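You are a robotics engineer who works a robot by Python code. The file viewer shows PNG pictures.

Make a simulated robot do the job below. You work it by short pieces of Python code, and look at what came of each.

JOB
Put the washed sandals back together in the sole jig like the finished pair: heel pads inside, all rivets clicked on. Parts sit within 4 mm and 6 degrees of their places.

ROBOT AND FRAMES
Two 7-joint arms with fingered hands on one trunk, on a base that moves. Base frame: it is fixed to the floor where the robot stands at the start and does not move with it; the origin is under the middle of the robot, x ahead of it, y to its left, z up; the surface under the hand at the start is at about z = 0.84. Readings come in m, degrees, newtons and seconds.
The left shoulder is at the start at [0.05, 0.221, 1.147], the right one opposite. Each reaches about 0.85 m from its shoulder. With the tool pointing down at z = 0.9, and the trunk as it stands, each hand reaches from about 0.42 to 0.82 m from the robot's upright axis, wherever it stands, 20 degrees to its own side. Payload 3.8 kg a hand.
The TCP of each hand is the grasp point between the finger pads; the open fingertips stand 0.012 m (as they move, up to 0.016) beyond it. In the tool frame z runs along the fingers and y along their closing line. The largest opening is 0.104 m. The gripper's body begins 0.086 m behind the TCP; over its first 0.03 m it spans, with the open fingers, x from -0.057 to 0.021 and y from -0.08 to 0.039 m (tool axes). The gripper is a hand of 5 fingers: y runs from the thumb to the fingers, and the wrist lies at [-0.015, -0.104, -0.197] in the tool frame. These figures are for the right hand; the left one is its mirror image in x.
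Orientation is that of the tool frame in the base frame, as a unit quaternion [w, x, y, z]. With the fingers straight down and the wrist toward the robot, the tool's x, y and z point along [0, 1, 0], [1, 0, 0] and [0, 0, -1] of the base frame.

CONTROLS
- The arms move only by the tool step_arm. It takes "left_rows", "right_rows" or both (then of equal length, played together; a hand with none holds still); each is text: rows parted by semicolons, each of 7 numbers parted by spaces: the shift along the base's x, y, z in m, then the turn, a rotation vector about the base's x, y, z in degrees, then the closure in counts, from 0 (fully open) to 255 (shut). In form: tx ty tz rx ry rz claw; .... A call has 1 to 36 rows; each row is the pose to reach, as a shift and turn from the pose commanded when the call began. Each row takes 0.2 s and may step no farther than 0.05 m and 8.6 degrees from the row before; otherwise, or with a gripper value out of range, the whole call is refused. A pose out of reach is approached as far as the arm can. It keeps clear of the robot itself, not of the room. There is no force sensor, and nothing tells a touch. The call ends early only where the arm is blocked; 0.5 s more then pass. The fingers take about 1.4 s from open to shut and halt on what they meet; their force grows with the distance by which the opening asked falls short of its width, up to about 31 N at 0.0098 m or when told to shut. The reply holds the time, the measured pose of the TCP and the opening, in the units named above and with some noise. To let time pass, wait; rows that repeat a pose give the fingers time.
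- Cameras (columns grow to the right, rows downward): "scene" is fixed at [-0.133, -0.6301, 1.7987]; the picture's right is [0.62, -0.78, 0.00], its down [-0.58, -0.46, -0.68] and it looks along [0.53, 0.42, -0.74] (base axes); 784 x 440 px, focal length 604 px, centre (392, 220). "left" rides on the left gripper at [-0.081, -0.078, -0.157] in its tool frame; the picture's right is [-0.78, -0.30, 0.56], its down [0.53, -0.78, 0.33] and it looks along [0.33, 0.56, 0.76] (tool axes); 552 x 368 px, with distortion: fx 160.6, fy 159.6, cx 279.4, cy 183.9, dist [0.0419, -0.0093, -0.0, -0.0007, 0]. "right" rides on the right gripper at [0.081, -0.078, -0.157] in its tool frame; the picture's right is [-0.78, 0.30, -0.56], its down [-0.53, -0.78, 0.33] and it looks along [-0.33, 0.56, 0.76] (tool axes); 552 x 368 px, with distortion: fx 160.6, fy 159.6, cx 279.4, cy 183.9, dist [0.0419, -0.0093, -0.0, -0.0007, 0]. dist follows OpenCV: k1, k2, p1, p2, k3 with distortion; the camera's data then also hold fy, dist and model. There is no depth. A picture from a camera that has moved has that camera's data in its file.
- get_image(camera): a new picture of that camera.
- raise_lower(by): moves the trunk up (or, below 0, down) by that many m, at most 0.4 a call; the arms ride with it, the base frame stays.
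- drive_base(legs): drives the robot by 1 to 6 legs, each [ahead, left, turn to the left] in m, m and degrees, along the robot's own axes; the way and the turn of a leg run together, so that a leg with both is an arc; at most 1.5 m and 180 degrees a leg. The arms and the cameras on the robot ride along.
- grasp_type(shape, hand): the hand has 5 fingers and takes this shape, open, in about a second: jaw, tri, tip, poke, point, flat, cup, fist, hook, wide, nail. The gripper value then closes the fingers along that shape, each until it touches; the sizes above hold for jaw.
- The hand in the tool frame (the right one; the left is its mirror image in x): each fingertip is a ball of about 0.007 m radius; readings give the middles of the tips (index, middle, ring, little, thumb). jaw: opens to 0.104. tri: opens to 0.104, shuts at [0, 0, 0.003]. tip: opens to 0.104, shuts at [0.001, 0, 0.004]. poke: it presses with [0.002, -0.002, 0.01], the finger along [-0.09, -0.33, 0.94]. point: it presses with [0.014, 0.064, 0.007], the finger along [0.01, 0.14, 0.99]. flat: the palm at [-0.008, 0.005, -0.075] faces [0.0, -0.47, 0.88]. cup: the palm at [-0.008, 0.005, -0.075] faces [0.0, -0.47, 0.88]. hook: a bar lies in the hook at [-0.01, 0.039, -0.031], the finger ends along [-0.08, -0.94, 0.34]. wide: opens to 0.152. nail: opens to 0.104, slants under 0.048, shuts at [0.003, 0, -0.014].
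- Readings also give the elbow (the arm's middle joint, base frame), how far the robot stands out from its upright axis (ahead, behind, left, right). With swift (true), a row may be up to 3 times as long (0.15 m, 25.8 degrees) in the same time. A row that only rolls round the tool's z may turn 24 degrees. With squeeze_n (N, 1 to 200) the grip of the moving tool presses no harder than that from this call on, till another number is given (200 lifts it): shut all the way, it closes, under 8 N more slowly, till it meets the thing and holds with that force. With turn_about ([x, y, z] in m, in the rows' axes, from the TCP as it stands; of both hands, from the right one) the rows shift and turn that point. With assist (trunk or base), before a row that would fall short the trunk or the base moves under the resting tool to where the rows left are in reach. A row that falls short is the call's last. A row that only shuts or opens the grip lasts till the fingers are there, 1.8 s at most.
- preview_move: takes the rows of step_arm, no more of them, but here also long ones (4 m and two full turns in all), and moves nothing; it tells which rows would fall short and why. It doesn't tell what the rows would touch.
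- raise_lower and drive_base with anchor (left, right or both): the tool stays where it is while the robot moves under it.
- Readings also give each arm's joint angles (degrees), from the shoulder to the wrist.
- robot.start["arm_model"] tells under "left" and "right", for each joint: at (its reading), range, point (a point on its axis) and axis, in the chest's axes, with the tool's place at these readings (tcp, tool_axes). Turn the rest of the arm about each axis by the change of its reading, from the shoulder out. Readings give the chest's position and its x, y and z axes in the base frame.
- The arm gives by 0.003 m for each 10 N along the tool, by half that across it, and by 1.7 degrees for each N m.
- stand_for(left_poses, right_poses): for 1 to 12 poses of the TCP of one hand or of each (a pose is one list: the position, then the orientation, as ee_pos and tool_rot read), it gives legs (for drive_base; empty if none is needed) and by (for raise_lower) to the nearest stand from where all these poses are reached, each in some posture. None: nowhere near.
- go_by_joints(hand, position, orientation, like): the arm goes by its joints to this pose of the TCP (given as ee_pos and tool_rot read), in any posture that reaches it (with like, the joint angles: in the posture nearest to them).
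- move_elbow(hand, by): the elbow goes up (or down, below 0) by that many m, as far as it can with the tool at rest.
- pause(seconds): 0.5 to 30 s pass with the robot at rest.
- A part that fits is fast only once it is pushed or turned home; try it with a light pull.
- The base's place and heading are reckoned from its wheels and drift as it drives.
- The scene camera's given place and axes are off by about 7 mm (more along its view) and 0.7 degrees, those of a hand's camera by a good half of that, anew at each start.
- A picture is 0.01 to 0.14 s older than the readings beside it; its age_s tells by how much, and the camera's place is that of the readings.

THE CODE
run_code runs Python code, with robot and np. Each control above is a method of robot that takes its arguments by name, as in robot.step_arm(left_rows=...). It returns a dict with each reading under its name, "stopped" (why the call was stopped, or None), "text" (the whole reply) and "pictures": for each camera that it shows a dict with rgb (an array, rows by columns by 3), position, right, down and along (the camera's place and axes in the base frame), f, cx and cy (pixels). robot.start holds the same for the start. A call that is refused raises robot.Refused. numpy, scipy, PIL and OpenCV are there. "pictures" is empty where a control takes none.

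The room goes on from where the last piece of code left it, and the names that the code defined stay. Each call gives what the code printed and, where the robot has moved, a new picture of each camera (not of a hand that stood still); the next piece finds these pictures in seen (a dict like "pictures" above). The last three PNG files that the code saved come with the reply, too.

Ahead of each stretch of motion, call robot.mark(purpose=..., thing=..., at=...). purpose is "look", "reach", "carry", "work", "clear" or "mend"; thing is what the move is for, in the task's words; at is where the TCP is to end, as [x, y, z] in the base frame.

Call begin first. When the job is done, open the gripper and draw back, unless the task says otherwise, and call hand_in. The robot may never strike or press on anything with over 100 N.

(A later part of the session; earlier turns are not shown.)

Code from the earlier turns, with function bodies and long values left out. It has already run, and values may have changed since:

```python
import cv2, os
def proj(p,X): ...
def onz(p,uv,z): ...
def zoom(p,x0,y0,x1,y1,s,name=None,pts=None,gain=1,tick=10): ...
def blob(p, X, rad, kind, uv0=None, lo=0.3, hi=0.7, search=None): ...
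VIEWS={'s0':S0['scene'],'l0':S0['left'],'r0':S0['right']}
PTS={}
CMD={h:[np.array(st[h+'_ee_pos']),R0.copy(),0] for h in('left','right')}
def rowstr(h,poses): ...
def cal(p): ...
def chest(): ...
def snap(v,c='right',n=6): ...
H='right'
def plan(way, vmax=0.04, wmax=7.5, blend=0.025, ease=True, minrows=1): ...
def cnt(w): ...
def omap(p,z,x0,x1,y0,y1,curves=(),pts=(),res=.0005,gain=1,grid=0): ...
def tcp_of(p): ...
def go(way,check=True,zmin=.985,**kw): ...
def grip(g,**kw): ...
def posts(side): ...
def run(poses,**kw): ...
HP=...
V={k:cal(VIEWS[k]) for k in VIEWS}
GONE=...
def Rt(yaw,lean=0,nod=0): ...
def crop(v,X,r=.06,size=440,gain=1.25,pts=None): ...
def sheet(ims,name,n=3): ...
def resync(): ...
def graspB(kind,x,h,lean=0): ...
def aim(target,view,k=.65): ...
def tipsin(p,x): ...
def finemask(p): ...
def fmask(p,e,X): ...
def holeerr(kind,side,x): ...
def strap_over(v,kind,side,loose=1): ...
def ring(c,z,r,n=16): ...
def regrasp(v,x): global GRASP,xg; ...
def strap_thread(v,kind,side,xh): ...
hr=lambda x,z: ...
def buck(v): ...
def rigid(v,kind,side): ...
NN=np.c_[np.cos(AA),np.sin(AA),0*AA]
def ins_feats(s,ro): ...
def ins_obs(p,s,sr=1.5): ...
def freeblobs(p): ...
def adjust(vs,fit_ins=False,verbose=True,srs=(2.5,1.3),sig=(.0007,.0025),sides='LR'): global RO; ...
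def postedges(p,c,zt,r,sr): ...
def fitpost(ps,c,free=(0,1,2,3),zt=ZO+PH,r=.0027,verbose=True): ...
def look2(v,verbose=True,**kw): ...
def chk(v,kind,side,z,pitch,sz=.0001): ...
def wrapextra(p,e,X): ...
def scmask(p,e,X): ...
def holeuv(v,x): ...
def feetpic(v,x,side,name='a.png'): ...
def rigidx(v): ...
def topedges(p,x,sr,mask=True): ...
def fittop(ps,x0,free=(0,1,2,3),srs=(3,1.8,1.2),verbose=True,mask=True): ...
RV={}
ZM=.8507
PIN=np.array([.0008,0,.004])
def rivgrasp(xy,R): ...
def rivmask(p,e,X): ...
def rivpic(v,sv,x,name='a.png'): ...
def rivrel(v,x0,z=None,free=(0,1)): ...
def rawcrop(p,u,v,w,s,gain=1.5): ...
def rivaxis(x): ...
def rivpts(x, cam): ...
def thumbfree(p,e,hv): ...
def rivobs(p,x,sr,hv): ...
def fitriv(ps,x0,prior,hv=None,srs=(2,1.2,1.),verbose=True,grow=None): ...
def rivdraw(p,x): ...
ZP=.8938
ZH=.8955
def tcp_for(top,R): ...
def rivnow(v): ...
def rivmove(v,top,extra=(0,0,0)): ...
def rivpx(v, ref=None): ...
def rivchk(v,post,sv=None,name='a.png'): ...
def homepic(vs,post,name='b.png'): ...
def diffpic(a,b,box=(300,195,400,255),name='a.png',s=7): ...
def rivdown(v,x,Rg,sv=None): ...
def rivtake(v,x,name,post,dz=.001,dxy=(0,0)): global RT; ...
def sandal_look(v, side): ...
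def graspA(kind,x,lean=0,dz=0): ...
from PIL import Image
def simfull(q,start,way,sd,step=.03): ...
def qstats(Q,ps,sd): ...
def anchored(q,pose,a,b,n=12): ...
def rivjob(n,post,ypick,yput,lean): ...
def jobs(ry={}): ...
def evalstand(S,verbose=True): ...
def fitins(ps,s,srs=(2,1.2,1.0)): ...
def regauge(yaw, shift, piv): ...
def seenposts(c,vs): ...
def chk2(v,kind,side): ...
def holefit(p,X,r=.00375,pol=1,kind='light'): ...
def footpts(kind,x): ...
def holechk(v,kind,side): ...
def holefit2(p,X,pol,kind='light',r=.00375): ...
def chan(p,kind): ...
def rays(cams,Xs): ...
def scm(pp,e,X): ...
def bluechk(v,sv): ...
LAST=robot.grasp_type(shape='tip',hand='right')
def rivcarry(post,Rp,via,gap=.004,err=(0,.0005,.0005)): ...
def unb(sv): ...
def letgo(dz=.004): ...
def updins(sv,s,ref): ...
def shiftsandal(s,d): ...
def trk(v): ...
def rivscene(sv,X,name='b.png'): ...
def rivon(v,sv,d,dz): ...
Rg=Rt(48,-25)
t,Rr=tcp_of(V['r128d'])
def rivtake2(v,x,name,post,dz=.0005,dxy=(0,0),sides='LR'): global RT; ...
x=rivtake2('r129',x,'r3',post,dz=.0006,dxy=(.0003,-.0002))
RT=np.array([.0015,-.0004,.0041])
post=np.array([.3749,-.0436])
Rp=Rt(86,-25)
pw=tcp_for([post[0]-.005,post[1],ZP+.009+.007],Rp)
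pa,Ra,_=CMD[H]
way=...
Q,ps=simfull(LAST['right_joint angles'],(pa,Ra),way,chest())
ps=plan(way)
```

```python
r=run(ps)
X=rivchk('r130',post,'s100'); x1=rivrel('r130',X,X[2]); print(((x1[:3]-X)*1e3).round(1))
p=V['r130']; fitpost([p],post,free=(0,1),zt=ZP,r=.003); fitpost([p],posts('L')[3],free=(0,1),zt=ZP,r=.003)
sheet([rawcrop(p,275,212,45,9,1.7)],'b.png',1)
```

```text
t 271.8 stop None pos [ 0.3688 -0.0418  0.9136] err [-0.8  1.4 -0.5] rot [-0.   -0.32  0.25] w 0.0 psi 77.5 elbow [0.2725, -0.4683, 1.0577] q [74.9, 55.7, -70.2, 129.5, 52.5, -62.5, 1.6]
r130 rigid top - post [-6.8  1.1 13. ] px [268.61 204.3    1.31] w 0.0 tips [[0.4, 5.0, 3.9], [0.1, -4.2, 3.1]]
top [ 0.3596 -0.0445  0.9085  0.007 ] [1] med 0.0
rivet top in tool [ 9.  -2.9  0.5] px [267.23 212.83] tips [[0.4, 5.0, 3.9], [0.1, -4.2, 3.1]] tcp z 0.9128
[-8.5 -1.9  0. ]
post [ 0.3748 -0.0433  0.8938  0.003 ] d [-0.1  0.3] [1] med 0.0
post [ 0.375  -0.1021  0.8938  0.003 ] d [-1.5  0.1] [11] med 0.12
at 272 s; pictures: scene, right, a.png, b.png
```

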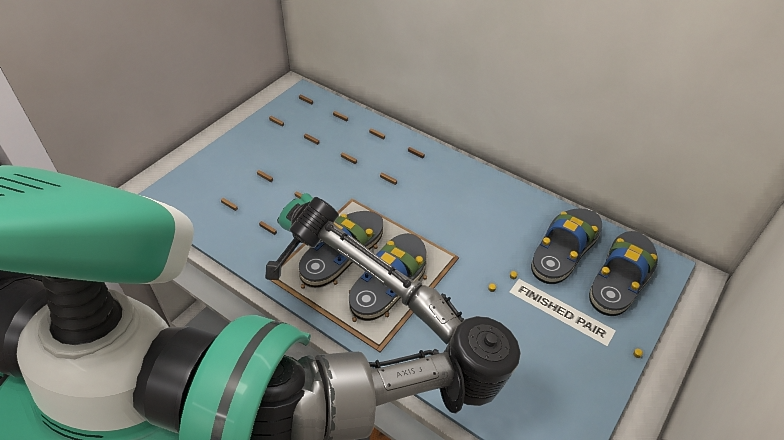

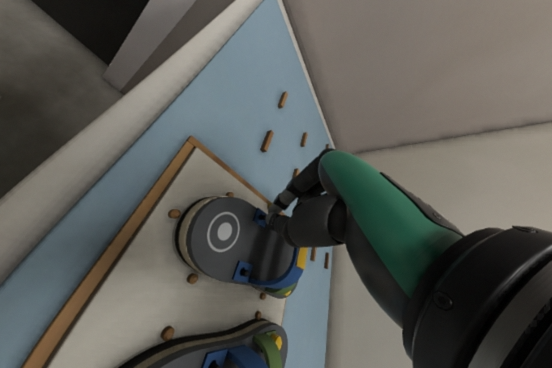

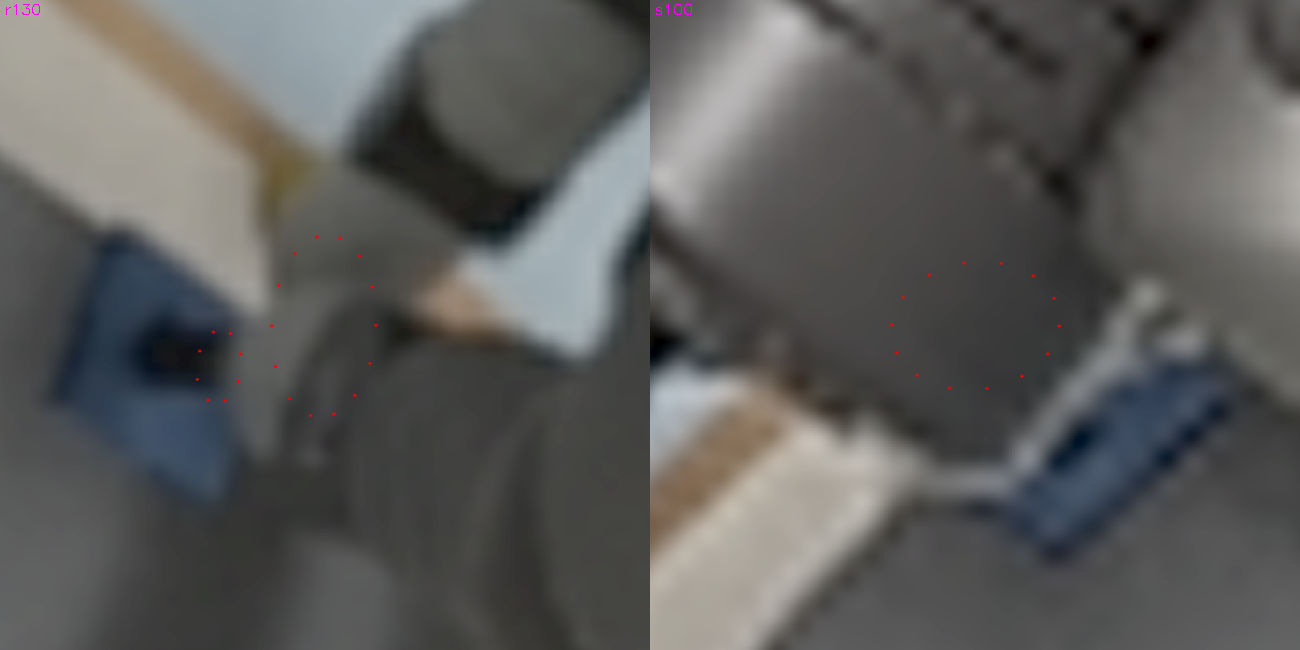

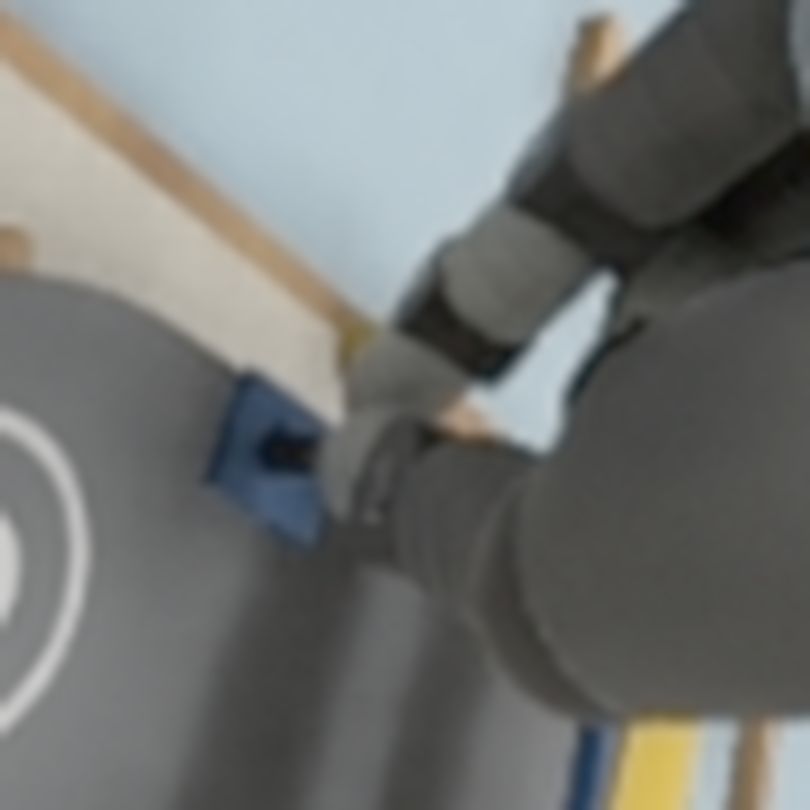

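```python
p=V['r130']; u=np.array([269.8,205.5])
for z in(.855,.859,.864,.89): print(z,onz(p,u,z).round(4))
print('FL rivet px',proj(p,np.r_[posts('L')[0][:2],ZH]).round(1),'pegs',{n:proj(p,PTS[n]).round(0).tolist() for n in('pL_FL','pL_RL','pL_T')})
sheet([zoom(V['s100'],260,140,480,330,6,None,gain=1.3)],'a.png',1)
sheet([cv2.resize(rawcrop(p,276,200,170,3,1.7),None,fx=1,fy=1)],'b.png',1)
Image.fromarray(rawcrop(p,270,206,14,24,1.7)).save('c.png')
```

```text
0.855 [ 0.4243 -0.0014  0.855 ]
0.859 [ 0.4195 -0.0039  0.859 ]
0.864 [ 0.4134 -0.0071  0.864 ]
0.89 [ 0.3821 -0.0237  0.89  ]
FL rivet px [296.2 237.8] pegs {'pL_FL': [279.0, 223.0], 'pL_RL': [230.0, 195.0], 'pL_T': [288.0, 272.0]}
at 272 s; pictures: a.png, b.png, c.png
```

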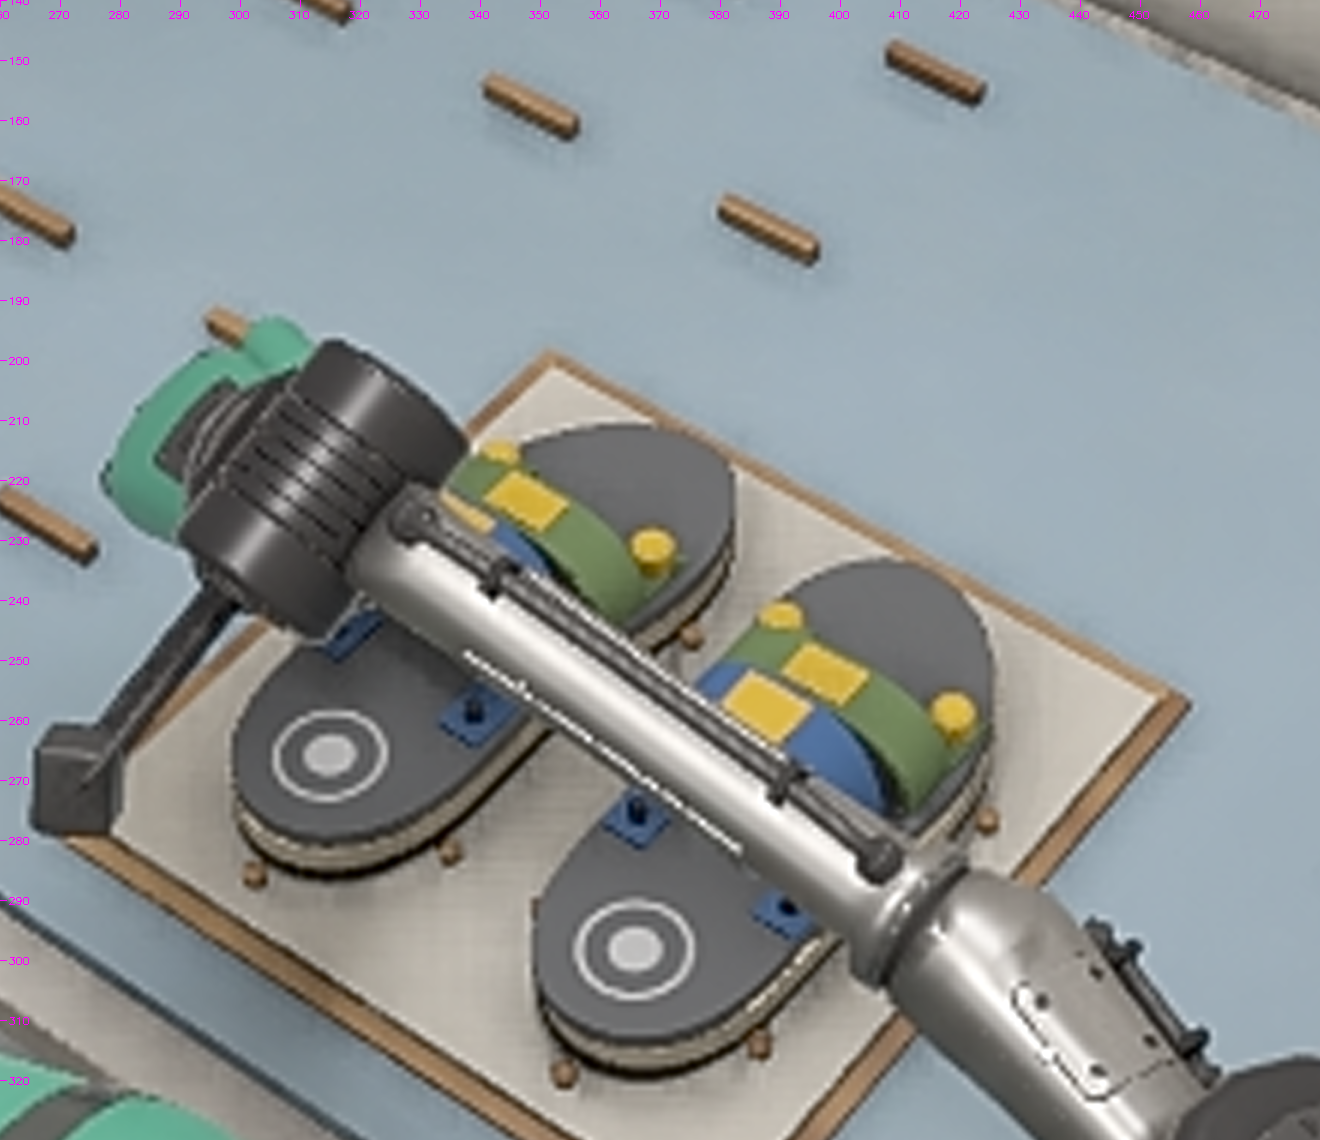

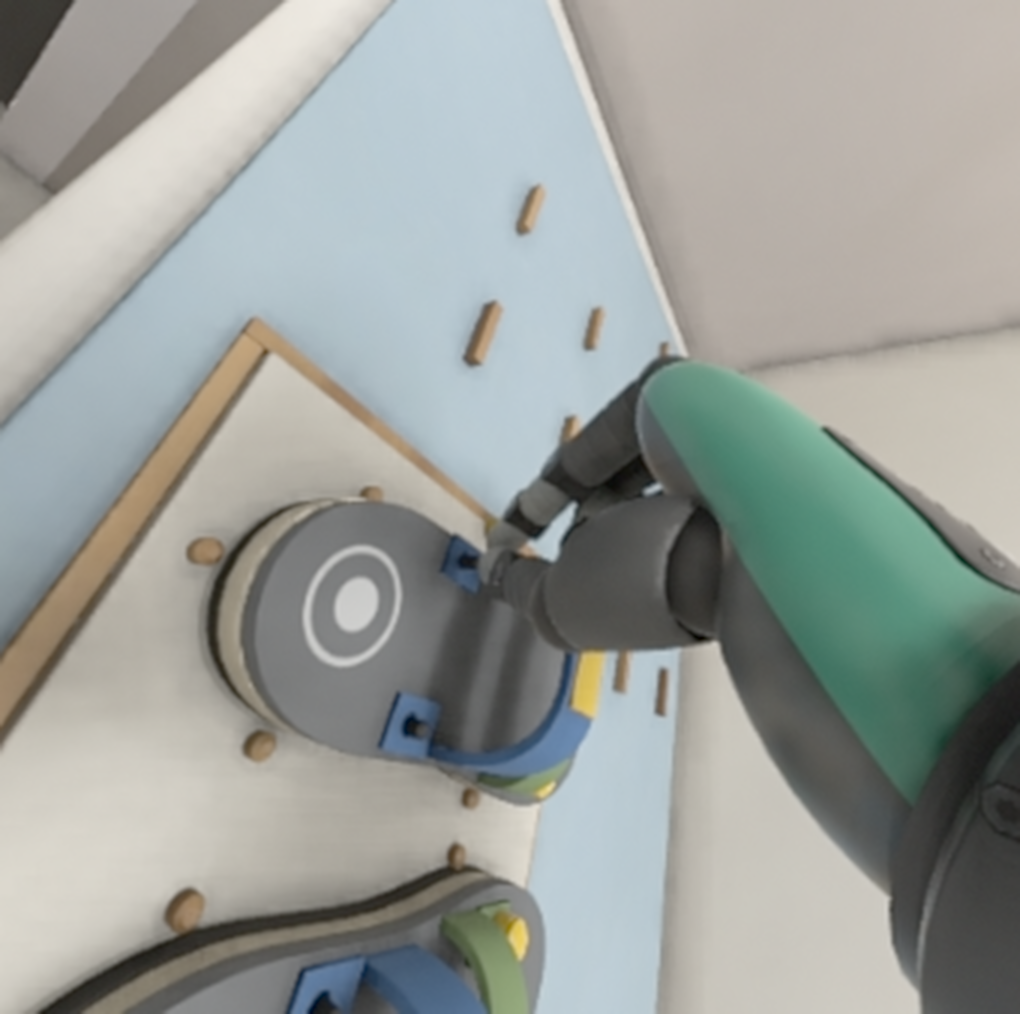

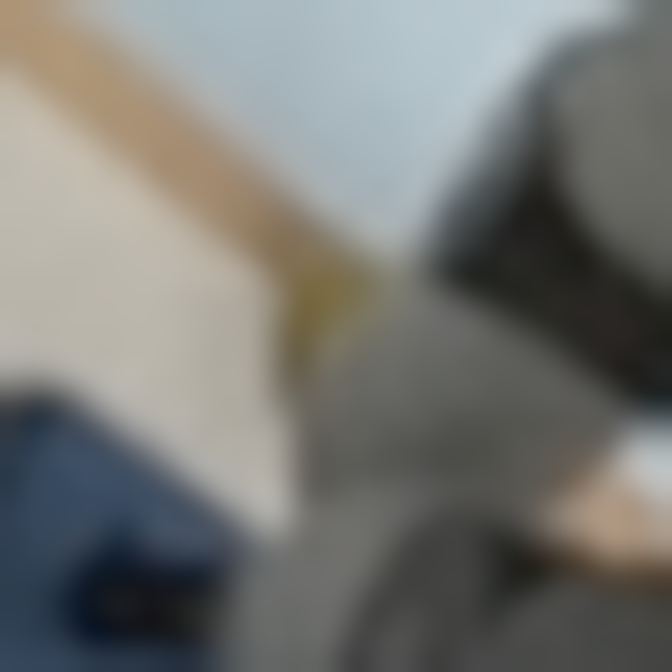

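```python
Rg=Rt(8,-25); pw=np.array([.424,.0,.908]); pa,Ra,_=CMD[H]
robot.mark(purpose='mend',thing='dropped rivet',at=[.424,-.005,.868])
way=[(pa+[-.006,.004,.035],Rt(80,-25),cnt(.012),.02),(np.array([.395,.005,.95]),Rt(40,-25),cnt(.025),.03),(pw+[0,0,.015],Rg,cnt(.025),.025),(pw,Rg,cnt(.025),.015)]
Q,ps=simfull(LAST['right_joint angles'],(pa,Ra),way,chest()); print(qstats(Q,ps,chest()))
ps=plan(way); print(robot.preview_move(right_rows=rowstr(H,ps))['text'][:400])
r=run(ps)
p=look2('r131'); V['s101']=cal(snap('s101','scene',10))
sheet([crop(p,[.425,-.006,.86],r=.05,size=800,gain=1.6),crop(V['s101'],[.425,-.006,.86],r=.08,size=800,gain=1.4)],'a.png',2)
```

```text
{'m': np.float64(-0.25131819298383107), 'j': np.int64(6), 'ez': np.float64(1.0455106248499708), 'ew': np.float64(0.2567332166497489), 'ww': np.float64(0.390472177174888), 'dmax': np.float64(0.47225871918130735), 'dmin': np.float64(0.318091232626581), 'q': array([  81.,   16.,  -75.,   92.,   30., -114.,   64.])}
every row is in reach
right fingertips at the last pose, as now bent (base frame): [[0.429, 0.0, 0.904], [0.418, 0.014, 0.958], [0.416, 0.002, 0.973], [0.416, -0.005, 0.982], [0.419, -0.002, 0.905]]
t 275.0 stop None pos [4.233e-01 6.000e-04 9.085e-01] err [-0.7  0.6  0.5] rot [ 0.11  0.11 -0.05] w 0.026 psi 71.1 elbow [0.3047, -0.2713, 1.0453] q [81.8, 16.0, -75.5, 92.7, 30.1, -114.5, 64.2]
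r131 [99, 101] ['pL_FL', 'pL_RL'] [-1.5 -1.6 -0.7 -4.1 -2.1 -5.8] tcp [0.423  0.0038 0.9076] fk [4.233e-01 6.000e-04 9.085e-01]
med 0.229  [-0.0392  0.    ]
at 275 s; pictures: scene, right, a.png
```

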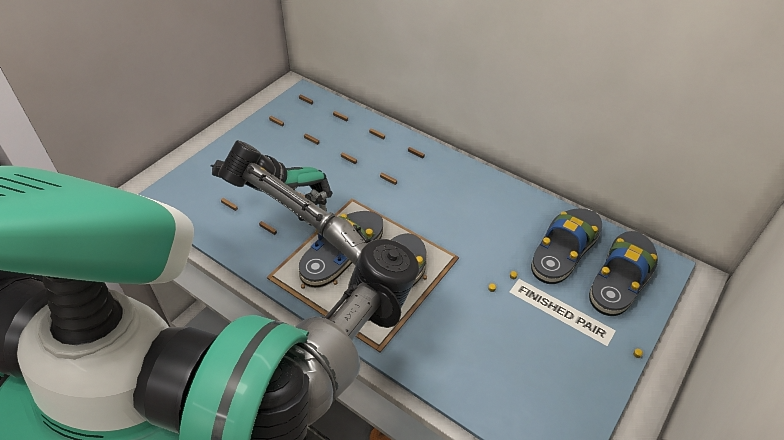

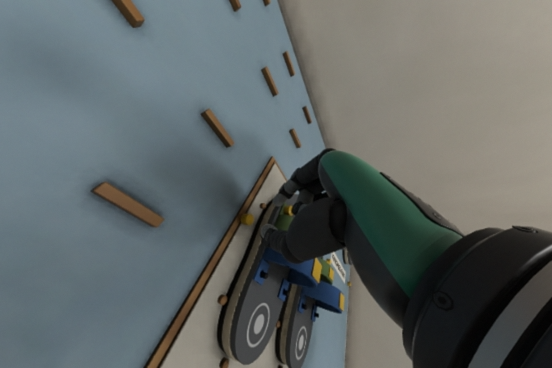

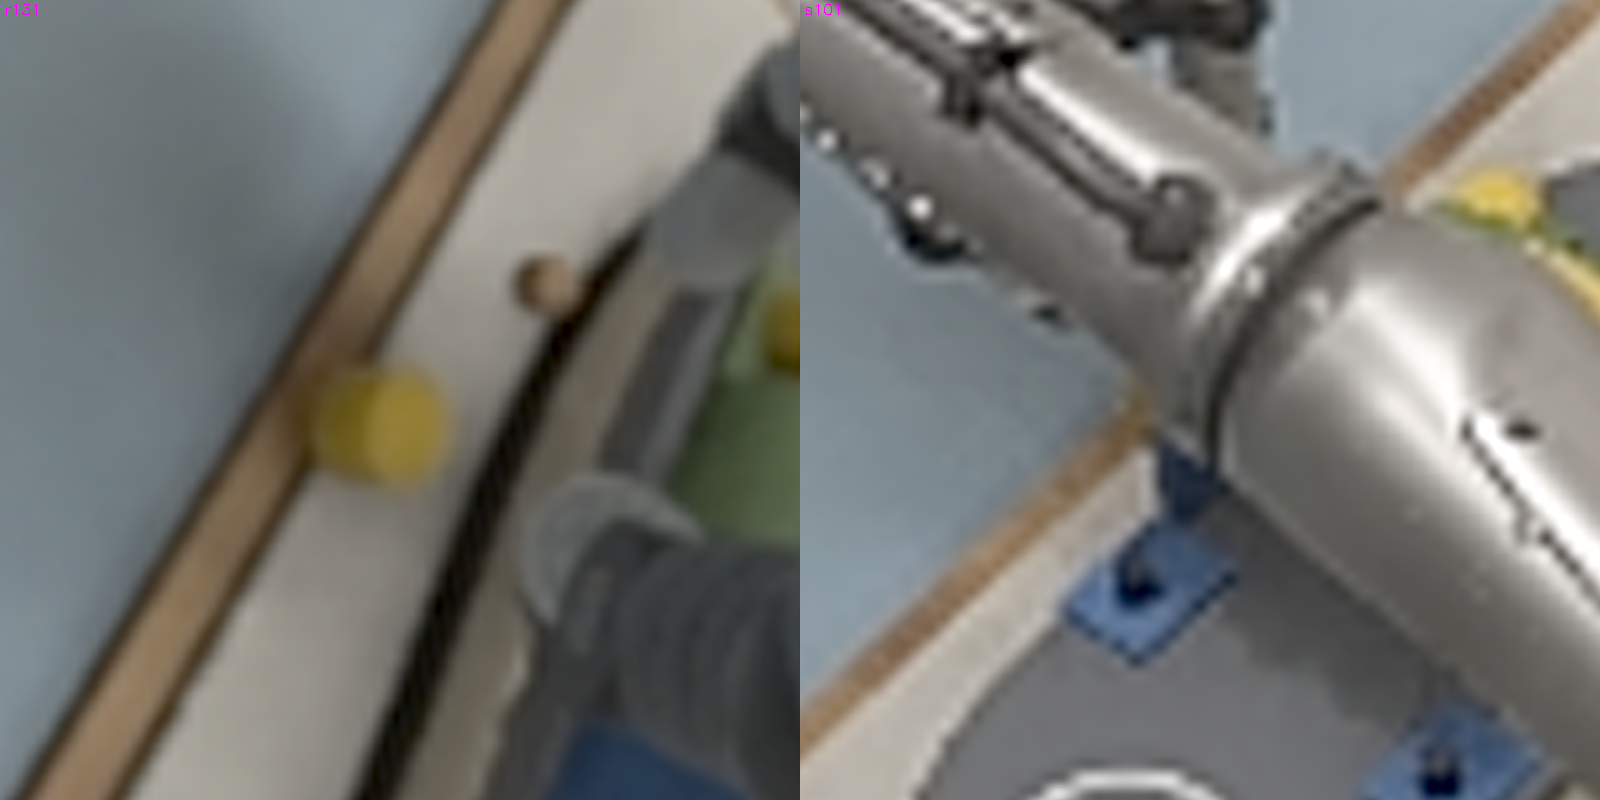

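```python
snap('r131',n=14); trk('r131'); p=V['r131']
u=blob(p,np.array([.425,-.003,.865]),.008,'yel',search=8); print(u)
c=onz(p,u+[1.3,0],.868); x=fittop([p],np.r_[c,.007],free=(0,1),mask=False)
xf=fitriv([p],np.r_[x[:3],0,0],[.003,.003,.0002,.3,.3])
xo=fitriv([V['r128']],np.r_[RV['r3'][:2],ZM+.0089,0,0],[.003,.003,.0002,.3,.3])
a=rawcrop(p,248,219,16,22,1.5); b=rawcrop(V['r128'],259,213,16,22,1.5)
def mk(p,pts,X,r=.016): return crop(p,X,r=r,size=704,gain=1.5,pts=proj(p,pts))
X=x[:3]
sheet([a,b,mk(p,np.vstack([X+NN[::2]*.007,X-[0,0,.009]+NN[::2]*.007]),X-[0,0,.004]),crop(V['s99'],[.29,.0,.859],r=.03,size=704,gain=1.3)],'a.png',2)
# rim edges near the rivet
G=omap(p,.859,.38,.48,-.04,.03,res=.00015,gain=1.6); Image.fromarray(G).save('b.png') if isinstance(G,np.ndarray) else G.save('b.png')
```

```text
r131 [99, 101] ['pL_FL', 'pL_RL'] [-1.5 -1.6 -0.8 -4.  -2.  -5.7] tcp [0.423  0.0039 0.9077] fk [4.233e-01 6.000e-04 9.085e-01]
med 0.221  [-0.0392  0.    ]
[245.87978264 218.5921392 ]
top [ 0.4192 -0.0024  0.868   0.007 ] [28] med 0.17
rivet top [ 4.17e-01 -5.00e-04  8.68e-01] lean [-20.2  23.4] n [32] mean 0.1 med 0.11 sd [0.2 0.3 0.2 0.5 2.6]
rivet top [ 0.6261 -0.1074  0.8596] lean [-37.7   5.7] n [36] mean 0.03 med 0.14 sd [0.3 0.1 0.2 1.5 1. ]
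at 275 s; pictures: a.png, b.png
```

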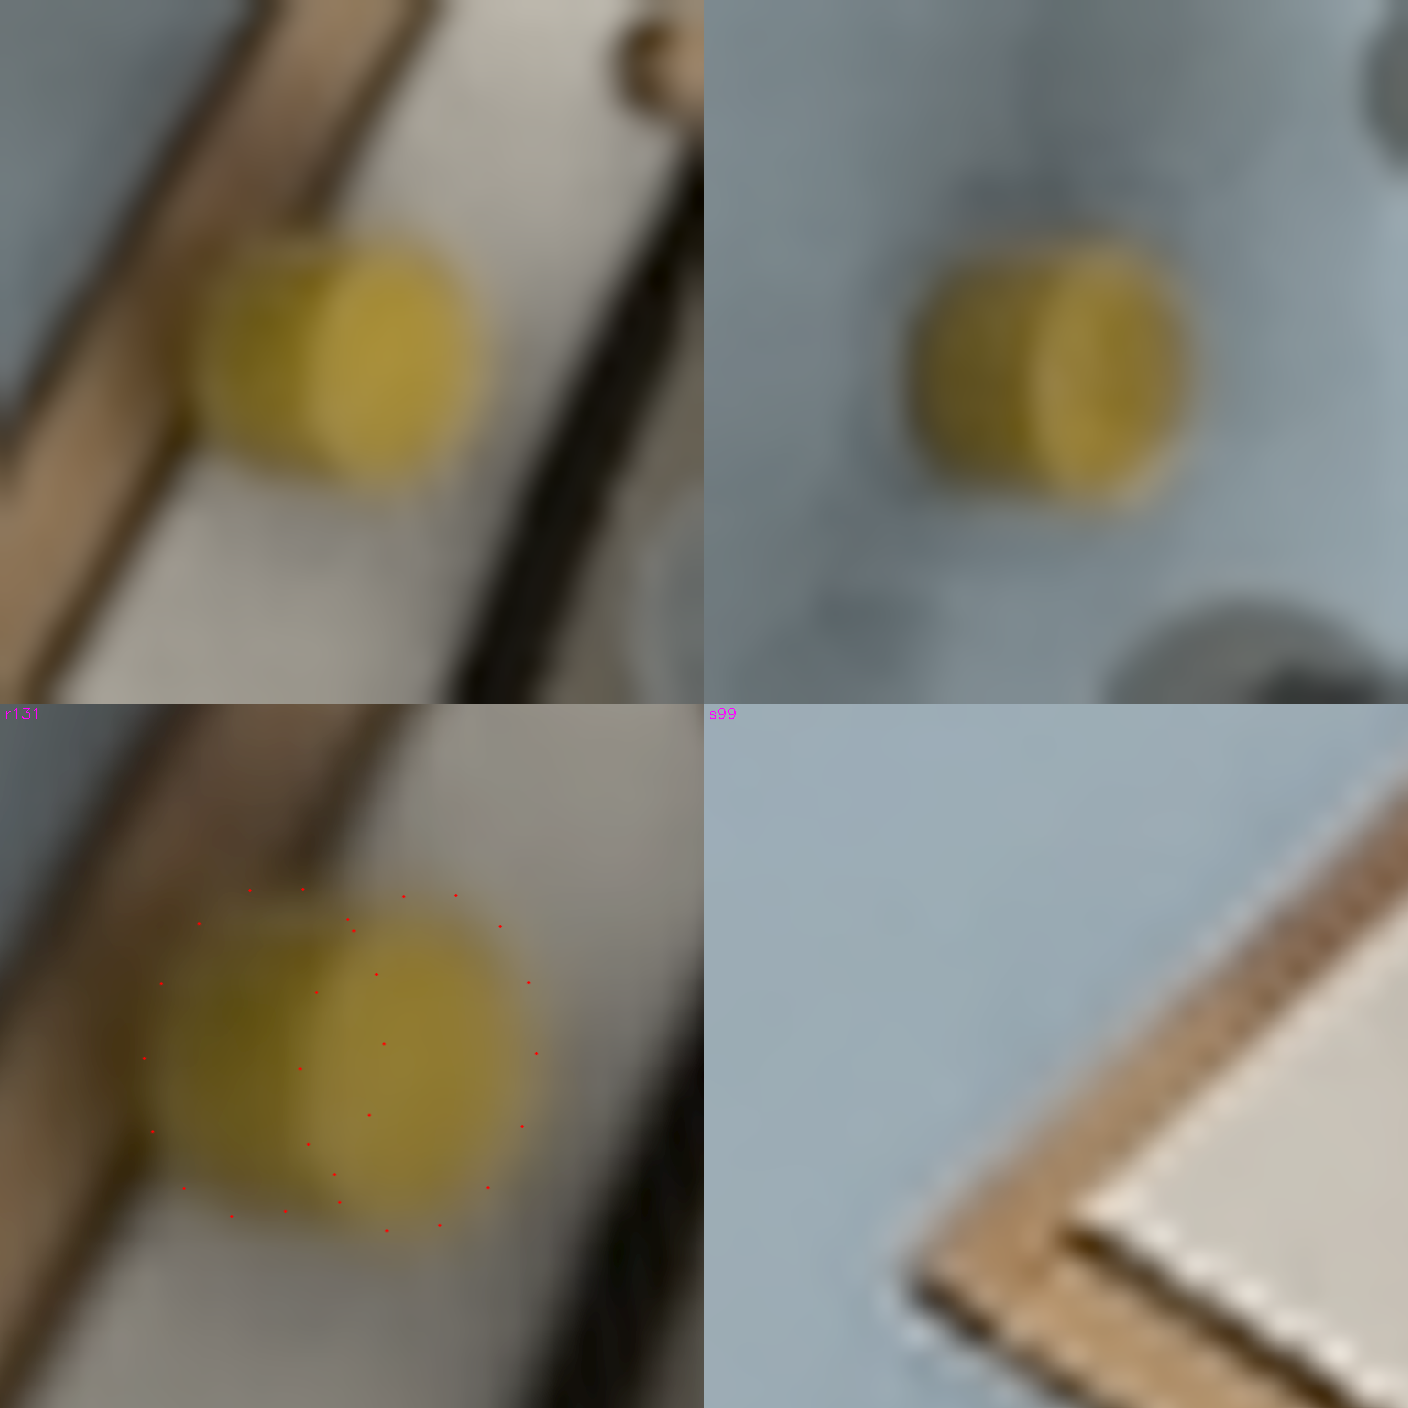

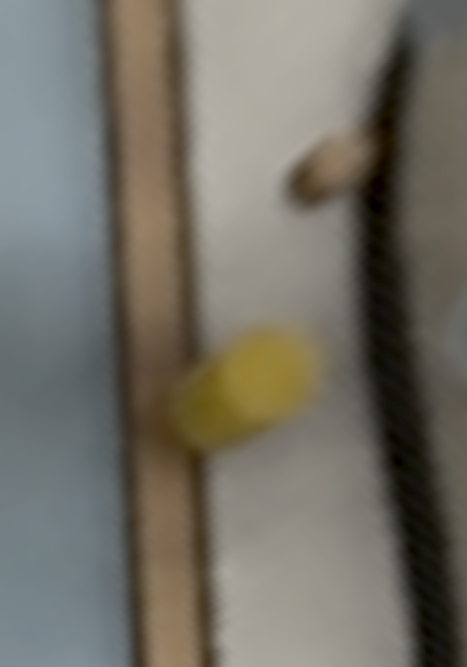

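```python
XD=x[:3].copy()
print(HP.shape); print((HP*1e3).round(0).astype(int).tolist())
pairs=[('r114','s87'),('r116','s88'),('r122','s93'),('r120','s92'),('r94','s72'),('r131','s101')]
ims=[]
for v,sv in pairs:
    t,Rr=tcp_of(V[v]); q=unb(sv); G=np.vstack([VIEWS[v]['tips'],[[0,0,0]]])@Rr.T+t
    ims.append(crop(q,t+Rr@[-.01,0,-.04],r=.06,size=560,gain=2.0,pts=proj(q,G)))
sheet(ims,'a.png',3)
for yw in(4,8,14,20):
    for ln in(-22,-26,-30):
        Rg=Rt(yw,ln); Q,ps=simfull(LAST['right_joint angles'],CMD[H][:2],[(XD+[0,0,.024],Rg),(XD+[0,0,.004],Rg)],chest()); st=qstats(Q,ps,chest()); print(yw,ln,round(st['m'],1),st['j'],round(st['ez'],3),st['q'])
```

```text
(9, 4)
[[9, 47, -28, 11], [-9, 50, -30, 11], [12, 28, -80, 12], [-46, 22, -80, 12], [-28, 20, -40, 11], [-42, 15, -48, 11], [-45, -40, -110, 13], [81, -78, -157, 30], [0, -40, -45, 20]]
4 -22 1.0 6 1.027 [  78.   17.  -76.   93.   28. -113.   70.]
4 -26 -0.8 6 1.031 [  79.   15.  -78.   90.   28. -114.   68.]
4 -30 -2.0 6 1.035 [  80.   12.  -80.   87.   28. -116.   67.]
8 -22 3.2 6 1.028 [  78.   18.  -77.   95.   28. -110.   68.]
8 -26 1.3 6 1.031 [  79.   16.  -78.   92.   28. -112.   66.]
8 -30 -0.5 6 1.035 [  80.   14.  -80.   89.   28. -114.   64.]
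14 -22 3.1 6 1.029 [  78.   21.  -77.   98.   28. -107.   64.]
14 -26 4.2 6 1.033 [  79.   19.  -79.   96.   28. -109.   63.]
14 -30 1.4 6 1.036 [  80.   16.  -81.   93.   27. -111.   61.]
20 -22 2.8 6 1.03 [  78.   23.  -78.  101.   29. -103.   60.]
20 -26 2.3 6 1.034 [  79.   21.  -80.   99.   28. -105.   59.]
20 -30 1.9 6 1.037 [  80.   19.  -82.   97.   27. -107.   58.]
at 275 s; pictures: a.png
```

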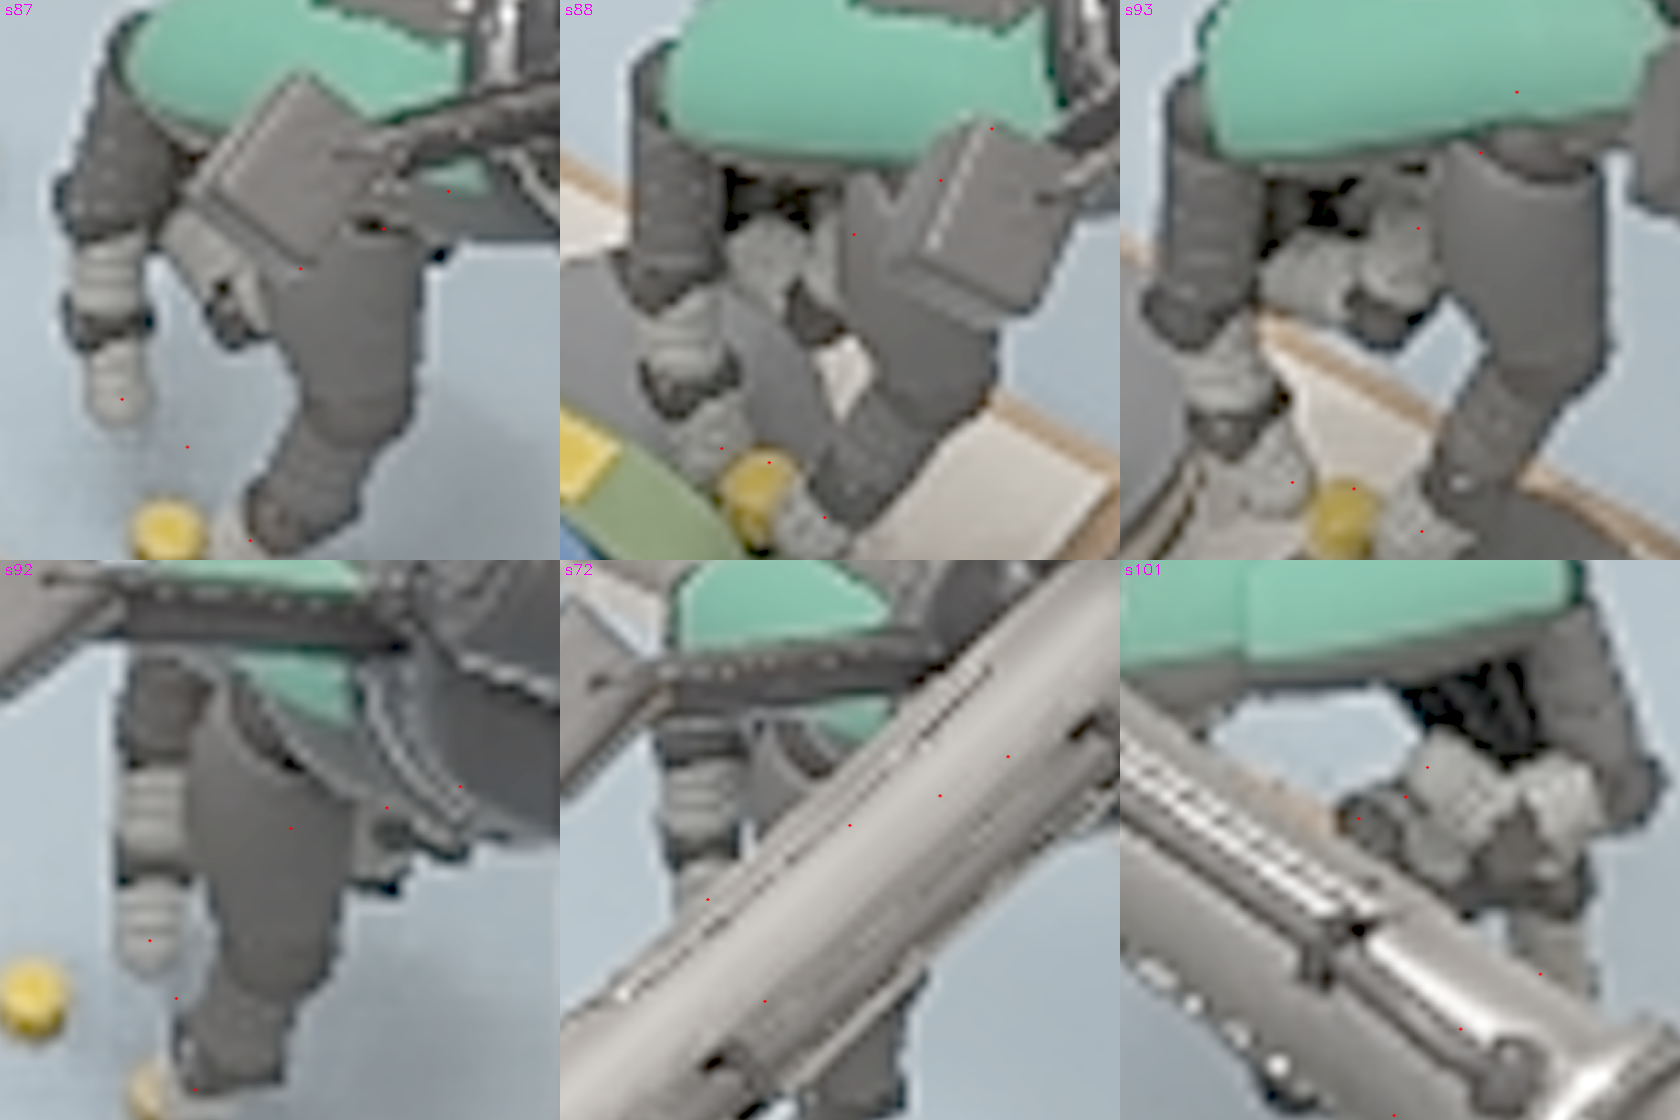

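```python
def PINL(lean): return np.array([.0002+.0025*np.sin(np.radians(lean)),-.0002,.0041])
Rg=Rt(13,-16); pg=XD-Rg@PINL(-16); print(pg)
c=pg+[0,0,.018]-(tcp_of(V['r131'])[0]-CMD[H][0])*.8
r=go([(c,Rg,cnt(.025))],vmax=.01)
snap('r132',n=14); p=trk('r132'); x=rivrel('r132',XD,XD[2])
sheet([rawcrop(p,*np.round(proj(p,x[:3])).astype(int),14,22,1.5),rawcrop(V['r128'],260,213,14,22,1.5),rawcrop(V['r114'],266,219,14,22,1.5),rawcrop(p,275,215,77,4,1.6)],'a.png',2)
```

```text
[ 4.19008768e-01 -8.43451015e-04  8.71806361e-01]
t 276.0 stop None pos [ 0.4185 -0.0027  0.8911] err [-1.3  1.3  1.1] rot [-0.26 -0.24  0.07] w 0.026 psi 68.8 elbow [0.3046, -0.3085, 1.0255] q [76.9, 23.8, -72.7, 102.2, 30.1, -106.1, 65.5]
r132 [93, 35] ['pL_RL'] [-2.8 -1.4 -0.9 -0.5  5.1 -1.4] tcp [ 0.418  -0.0013  0.8895] fk [ 0.4185 -0.0027  0.8911]
med 0.135  [-0.0392  0.    ]
top [ 0.4193 -0.0032  0.868   0.007 ] [28] med 0.1
rivet top in tool [ 4.1  0.7 21.2] px [262.8  215.48] tips [[-0.3, 19.7, 3.9], [-0.6, -20.6, 1.7]] tcp z 0.8895
at 276 s; pictures: scene, right, a.png
```

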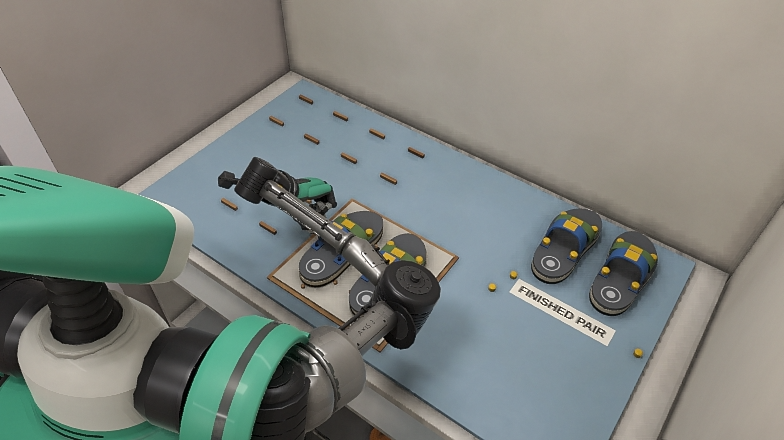

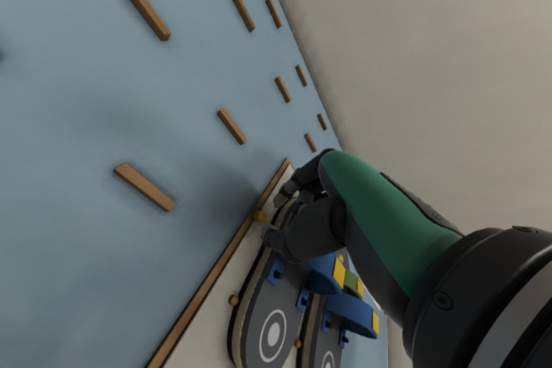

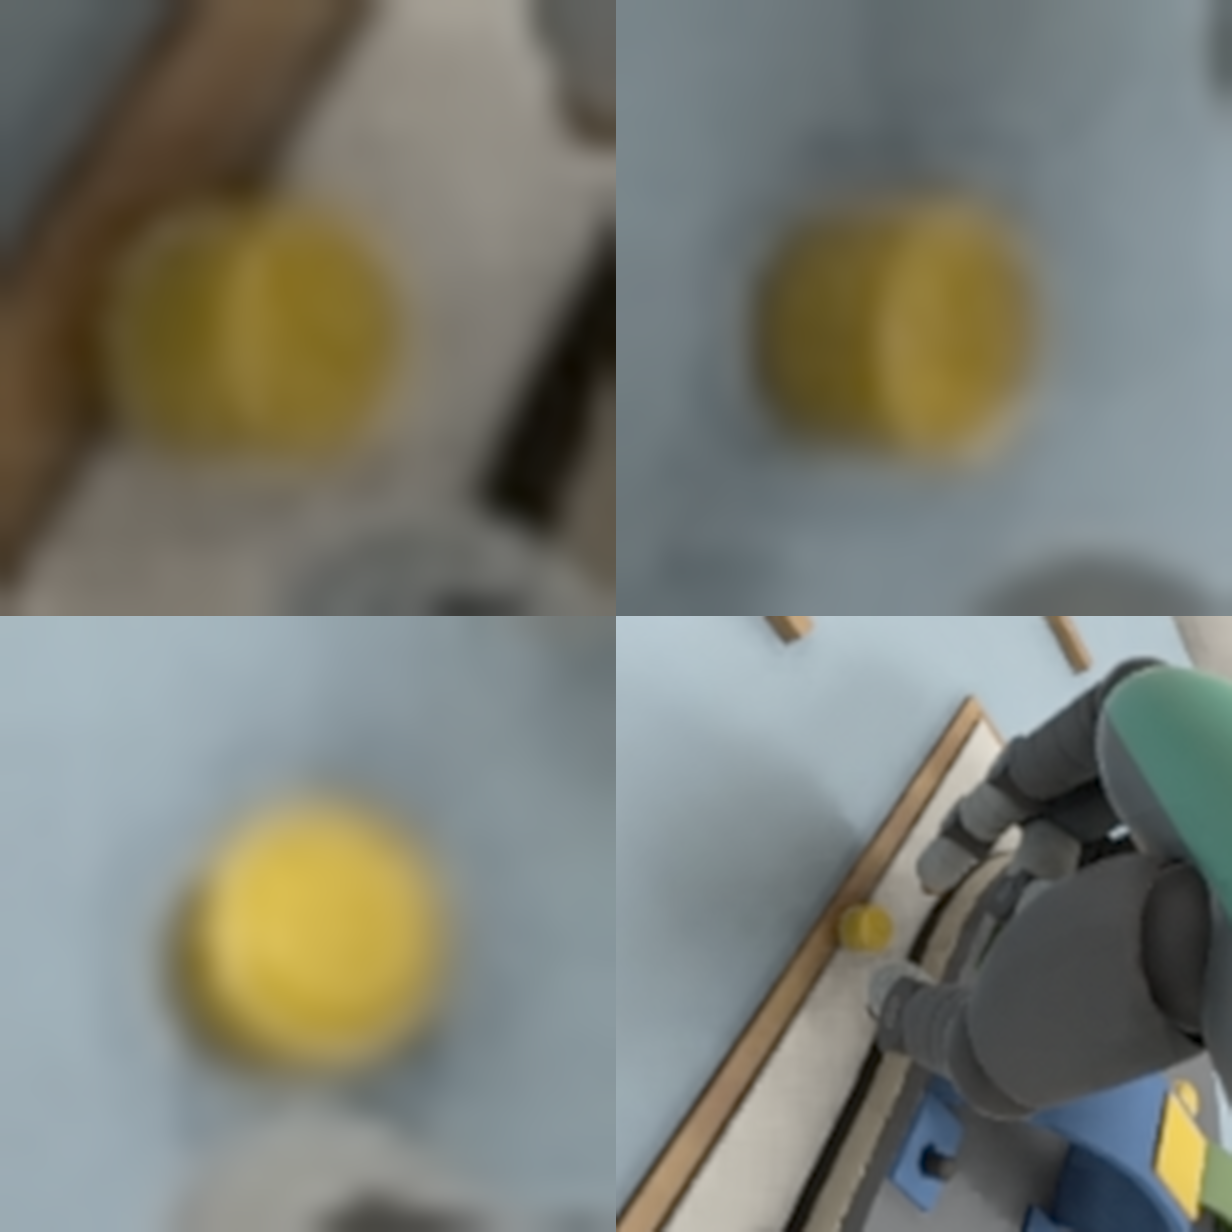

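```python
XD[:2]=x[:2]*.7+XD[:2]*.3; pg=XD-Rg@PINL(-16)
e=tcp_of(V['r132'])[0]-CMD[H][0]; print(e)
c=pg-np.array([-.0012,.0022,.0004])-[0,0,.0002]; g=CMD[H][2]
r=go([(c+[0,0,.007],Rg,g,.01),(c,Rg,g,.005)])
snap('r133',n=10); p=trk('r133'); x=rivrel('r133',XD,XD[2]); t,Rr=tcp_of(p); print('rivet - pinch point, world',((x[:3]-t-Rr@PINL(-16))*1e3).round(1))
sheet([rawcrop(p,272,214,24,14,1.6),rawcrop(p,280,220,84,4,1.7)],'a.png',2)
```

```text
[-0.00182928  0.00266392 -0.00055187]
t 277.3 stop None pos [ 0.419  -0.0036  0.8733] err [-1.3 -0.   2.1] rot [-0.27 -0.08  0.04] w 0.0253 psi 68.7 elbow [0.3015, -0.3129, 1.0225] q [75.3, 23.8, -73.7, 101.4, 28.6, -104.4, 66.2]
r133 [72, 12] ['pL_RL'] [-2.3 -1.4  0.3 -2.7  1.1 -3.5] tcp [ 0.4186 -0.0009  0.8711] fk [ 0.419  -0.0036  0.8733]
med 0.124  [-0.0392  0.    ]
top [ 0.4185 -0.0033  0.868   0.007 ] [16] med 0.11
rivet top in tool [-1.4 -0.7  3.7] px [274.01 216.03] tips [[-0.3, 19.7, 3.9], [0.3, -19.5, 2.7]] tcp z 0.8711
rivet - pinch point, world [-0.3 -0.8  0.7]
at 277 s; pictures: scene, right, a.png
```

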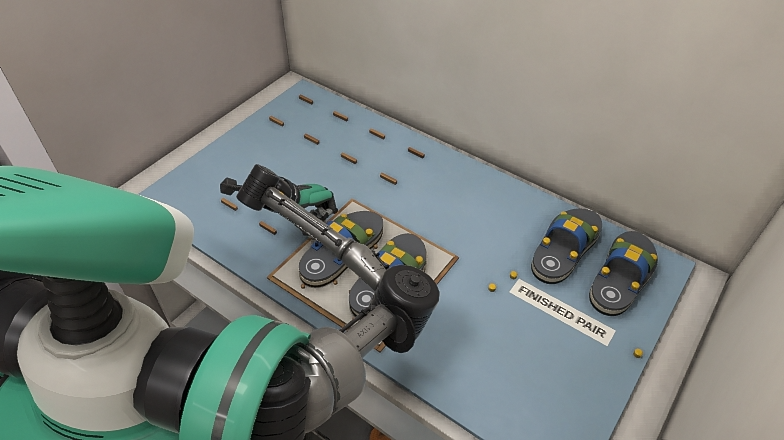

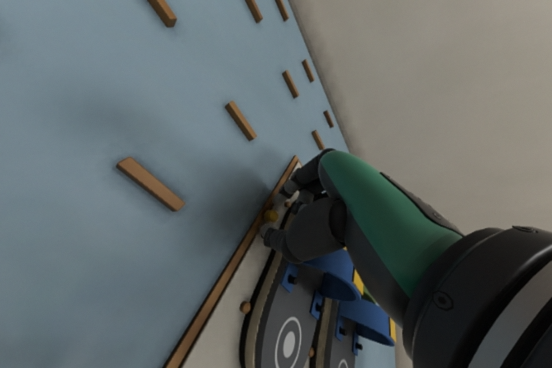

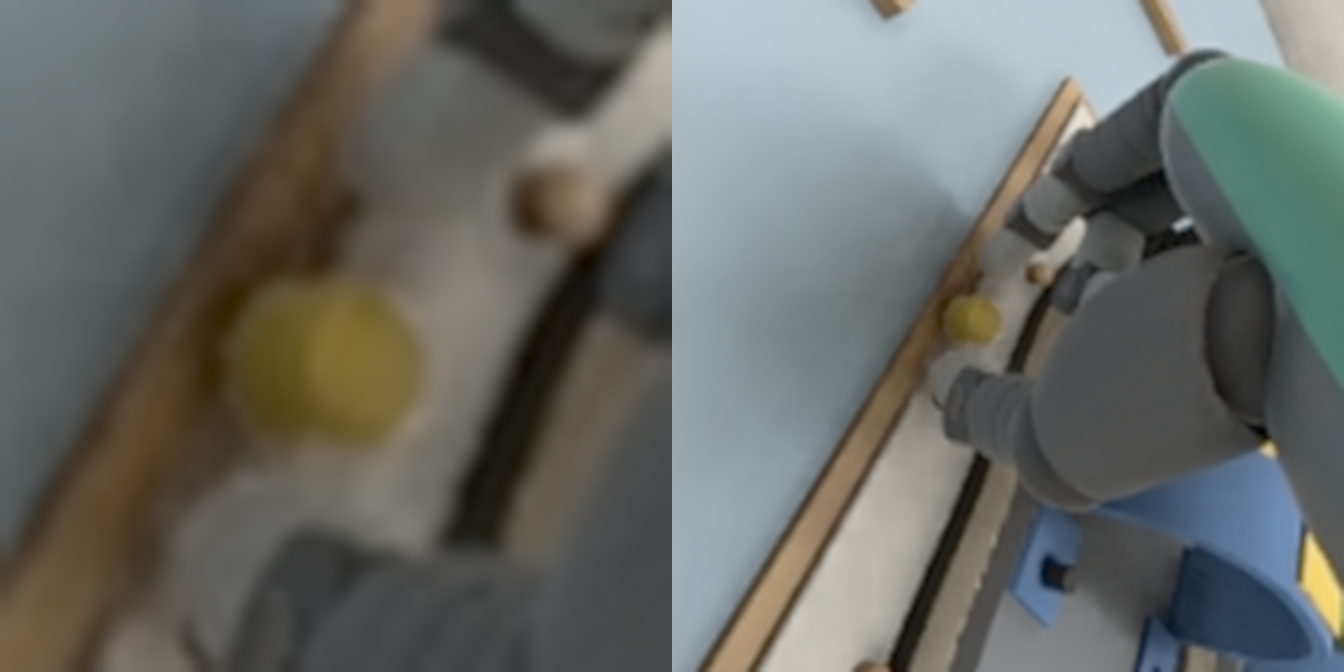

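```python
pa,Ra,ga=CMD[H]
run([(pa+[-.0001,-.0004,0],Ra,cnt(.021))],squeeze_n=10); grip(255,squeeze_n=5)
snap('r134'); p=trk('r134'); x=rivrel('r134',XD,XD[2]); t,Rr=tcp_of(p); RT=(x[:3]-t)@Rr; print(rivpx('r134'))
robot.mark(purpose='carry',thing='rivet',at=[.375,-.044,.9])
pa,Ra,_=CMD[H]; run([(pa+[0,0,.0065],Ra,255)])
import time
def watch(v,n=3):
    for k in range(n):
        snap(f'{v}{"abcdef"[k]}',n=4); V[f'{v}{"abcdef"[k]}']=cal(VIEWS[f'{v}{"abcdef"[k]}']); print(rivpx(f'{v}{"abcdef"[k]}'),end=' ')
    print()
watch('r135')
sheet([rawcrop(V[k],272,216,16,16,1.6) for k in('r134','r135a','r135c')],'a.png',3); print((np.array(LAST['right_fingertips'])[[0,4]]*1e3).round(1))
```

```text
t 278.0 stop None pos [ 0.4206 -0.0036  0.8718] err [0.4 0.4 0.6] rot [-0.27 -0.08  0.04] w 0.0213 psi 68.7 elbow [0.3021, -0.3125, 1.0216] q [75.3, 23.9, -73.7, 101.3, 28.7, -104.3, 66.1]
t 279.3 stop None pos [ 0.4193 -0.003   0.8728] err [-0.9  1.   1.6] rot [-0.27 -0.08  0.04] w 0.0087 psi 68.7 elbow [0.3021, -0.3125, 1.0216] q [75.3, 23.9, -73.7, 101.4, 28.7, -104.4, 66.1]
r134 [72, 11] ['pL_RL'] [-2.2 -1.2  0.1 -1.8  2.4 -2.5] tcp [ 0.4189 -0.0013  0.8716] fk [ 0.4193 -0.003   0.8728]
med 0.119  [-0.0392  0.    ]
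top [ 0.4213 -0.0042  0.868   0.007 ] [2] med 0.0
rivet top in tool [-2.2  1.7  4.4] px [274.9  214.53] tips [[0.7, 11.8, 3.7], [-0.9, -13.1, 2.5]] tcp z 0.8716
[268.36 213.84 111.03]
t 280.0 stop None pos [ 0.4192 -0.0031  0.8784] err [-1.   0.9  0.7] rot [-0.26 -0.22  0.23] w 0.0083 psi 68.6 elbow [0.303, -0.3127, 1.0218] q [75.7, 23.7, -73.3, 101.7, 29.0, -105.0, 65.9]
[268.96 213.76  86.86] [268.95 213.81  86.34] [269.01 213.75  86.14] 
[[  1.5  12.4   3.8]
 [  1.  -12.9   2.9]]
at 280 s; pictures: scene, right, a.png
```

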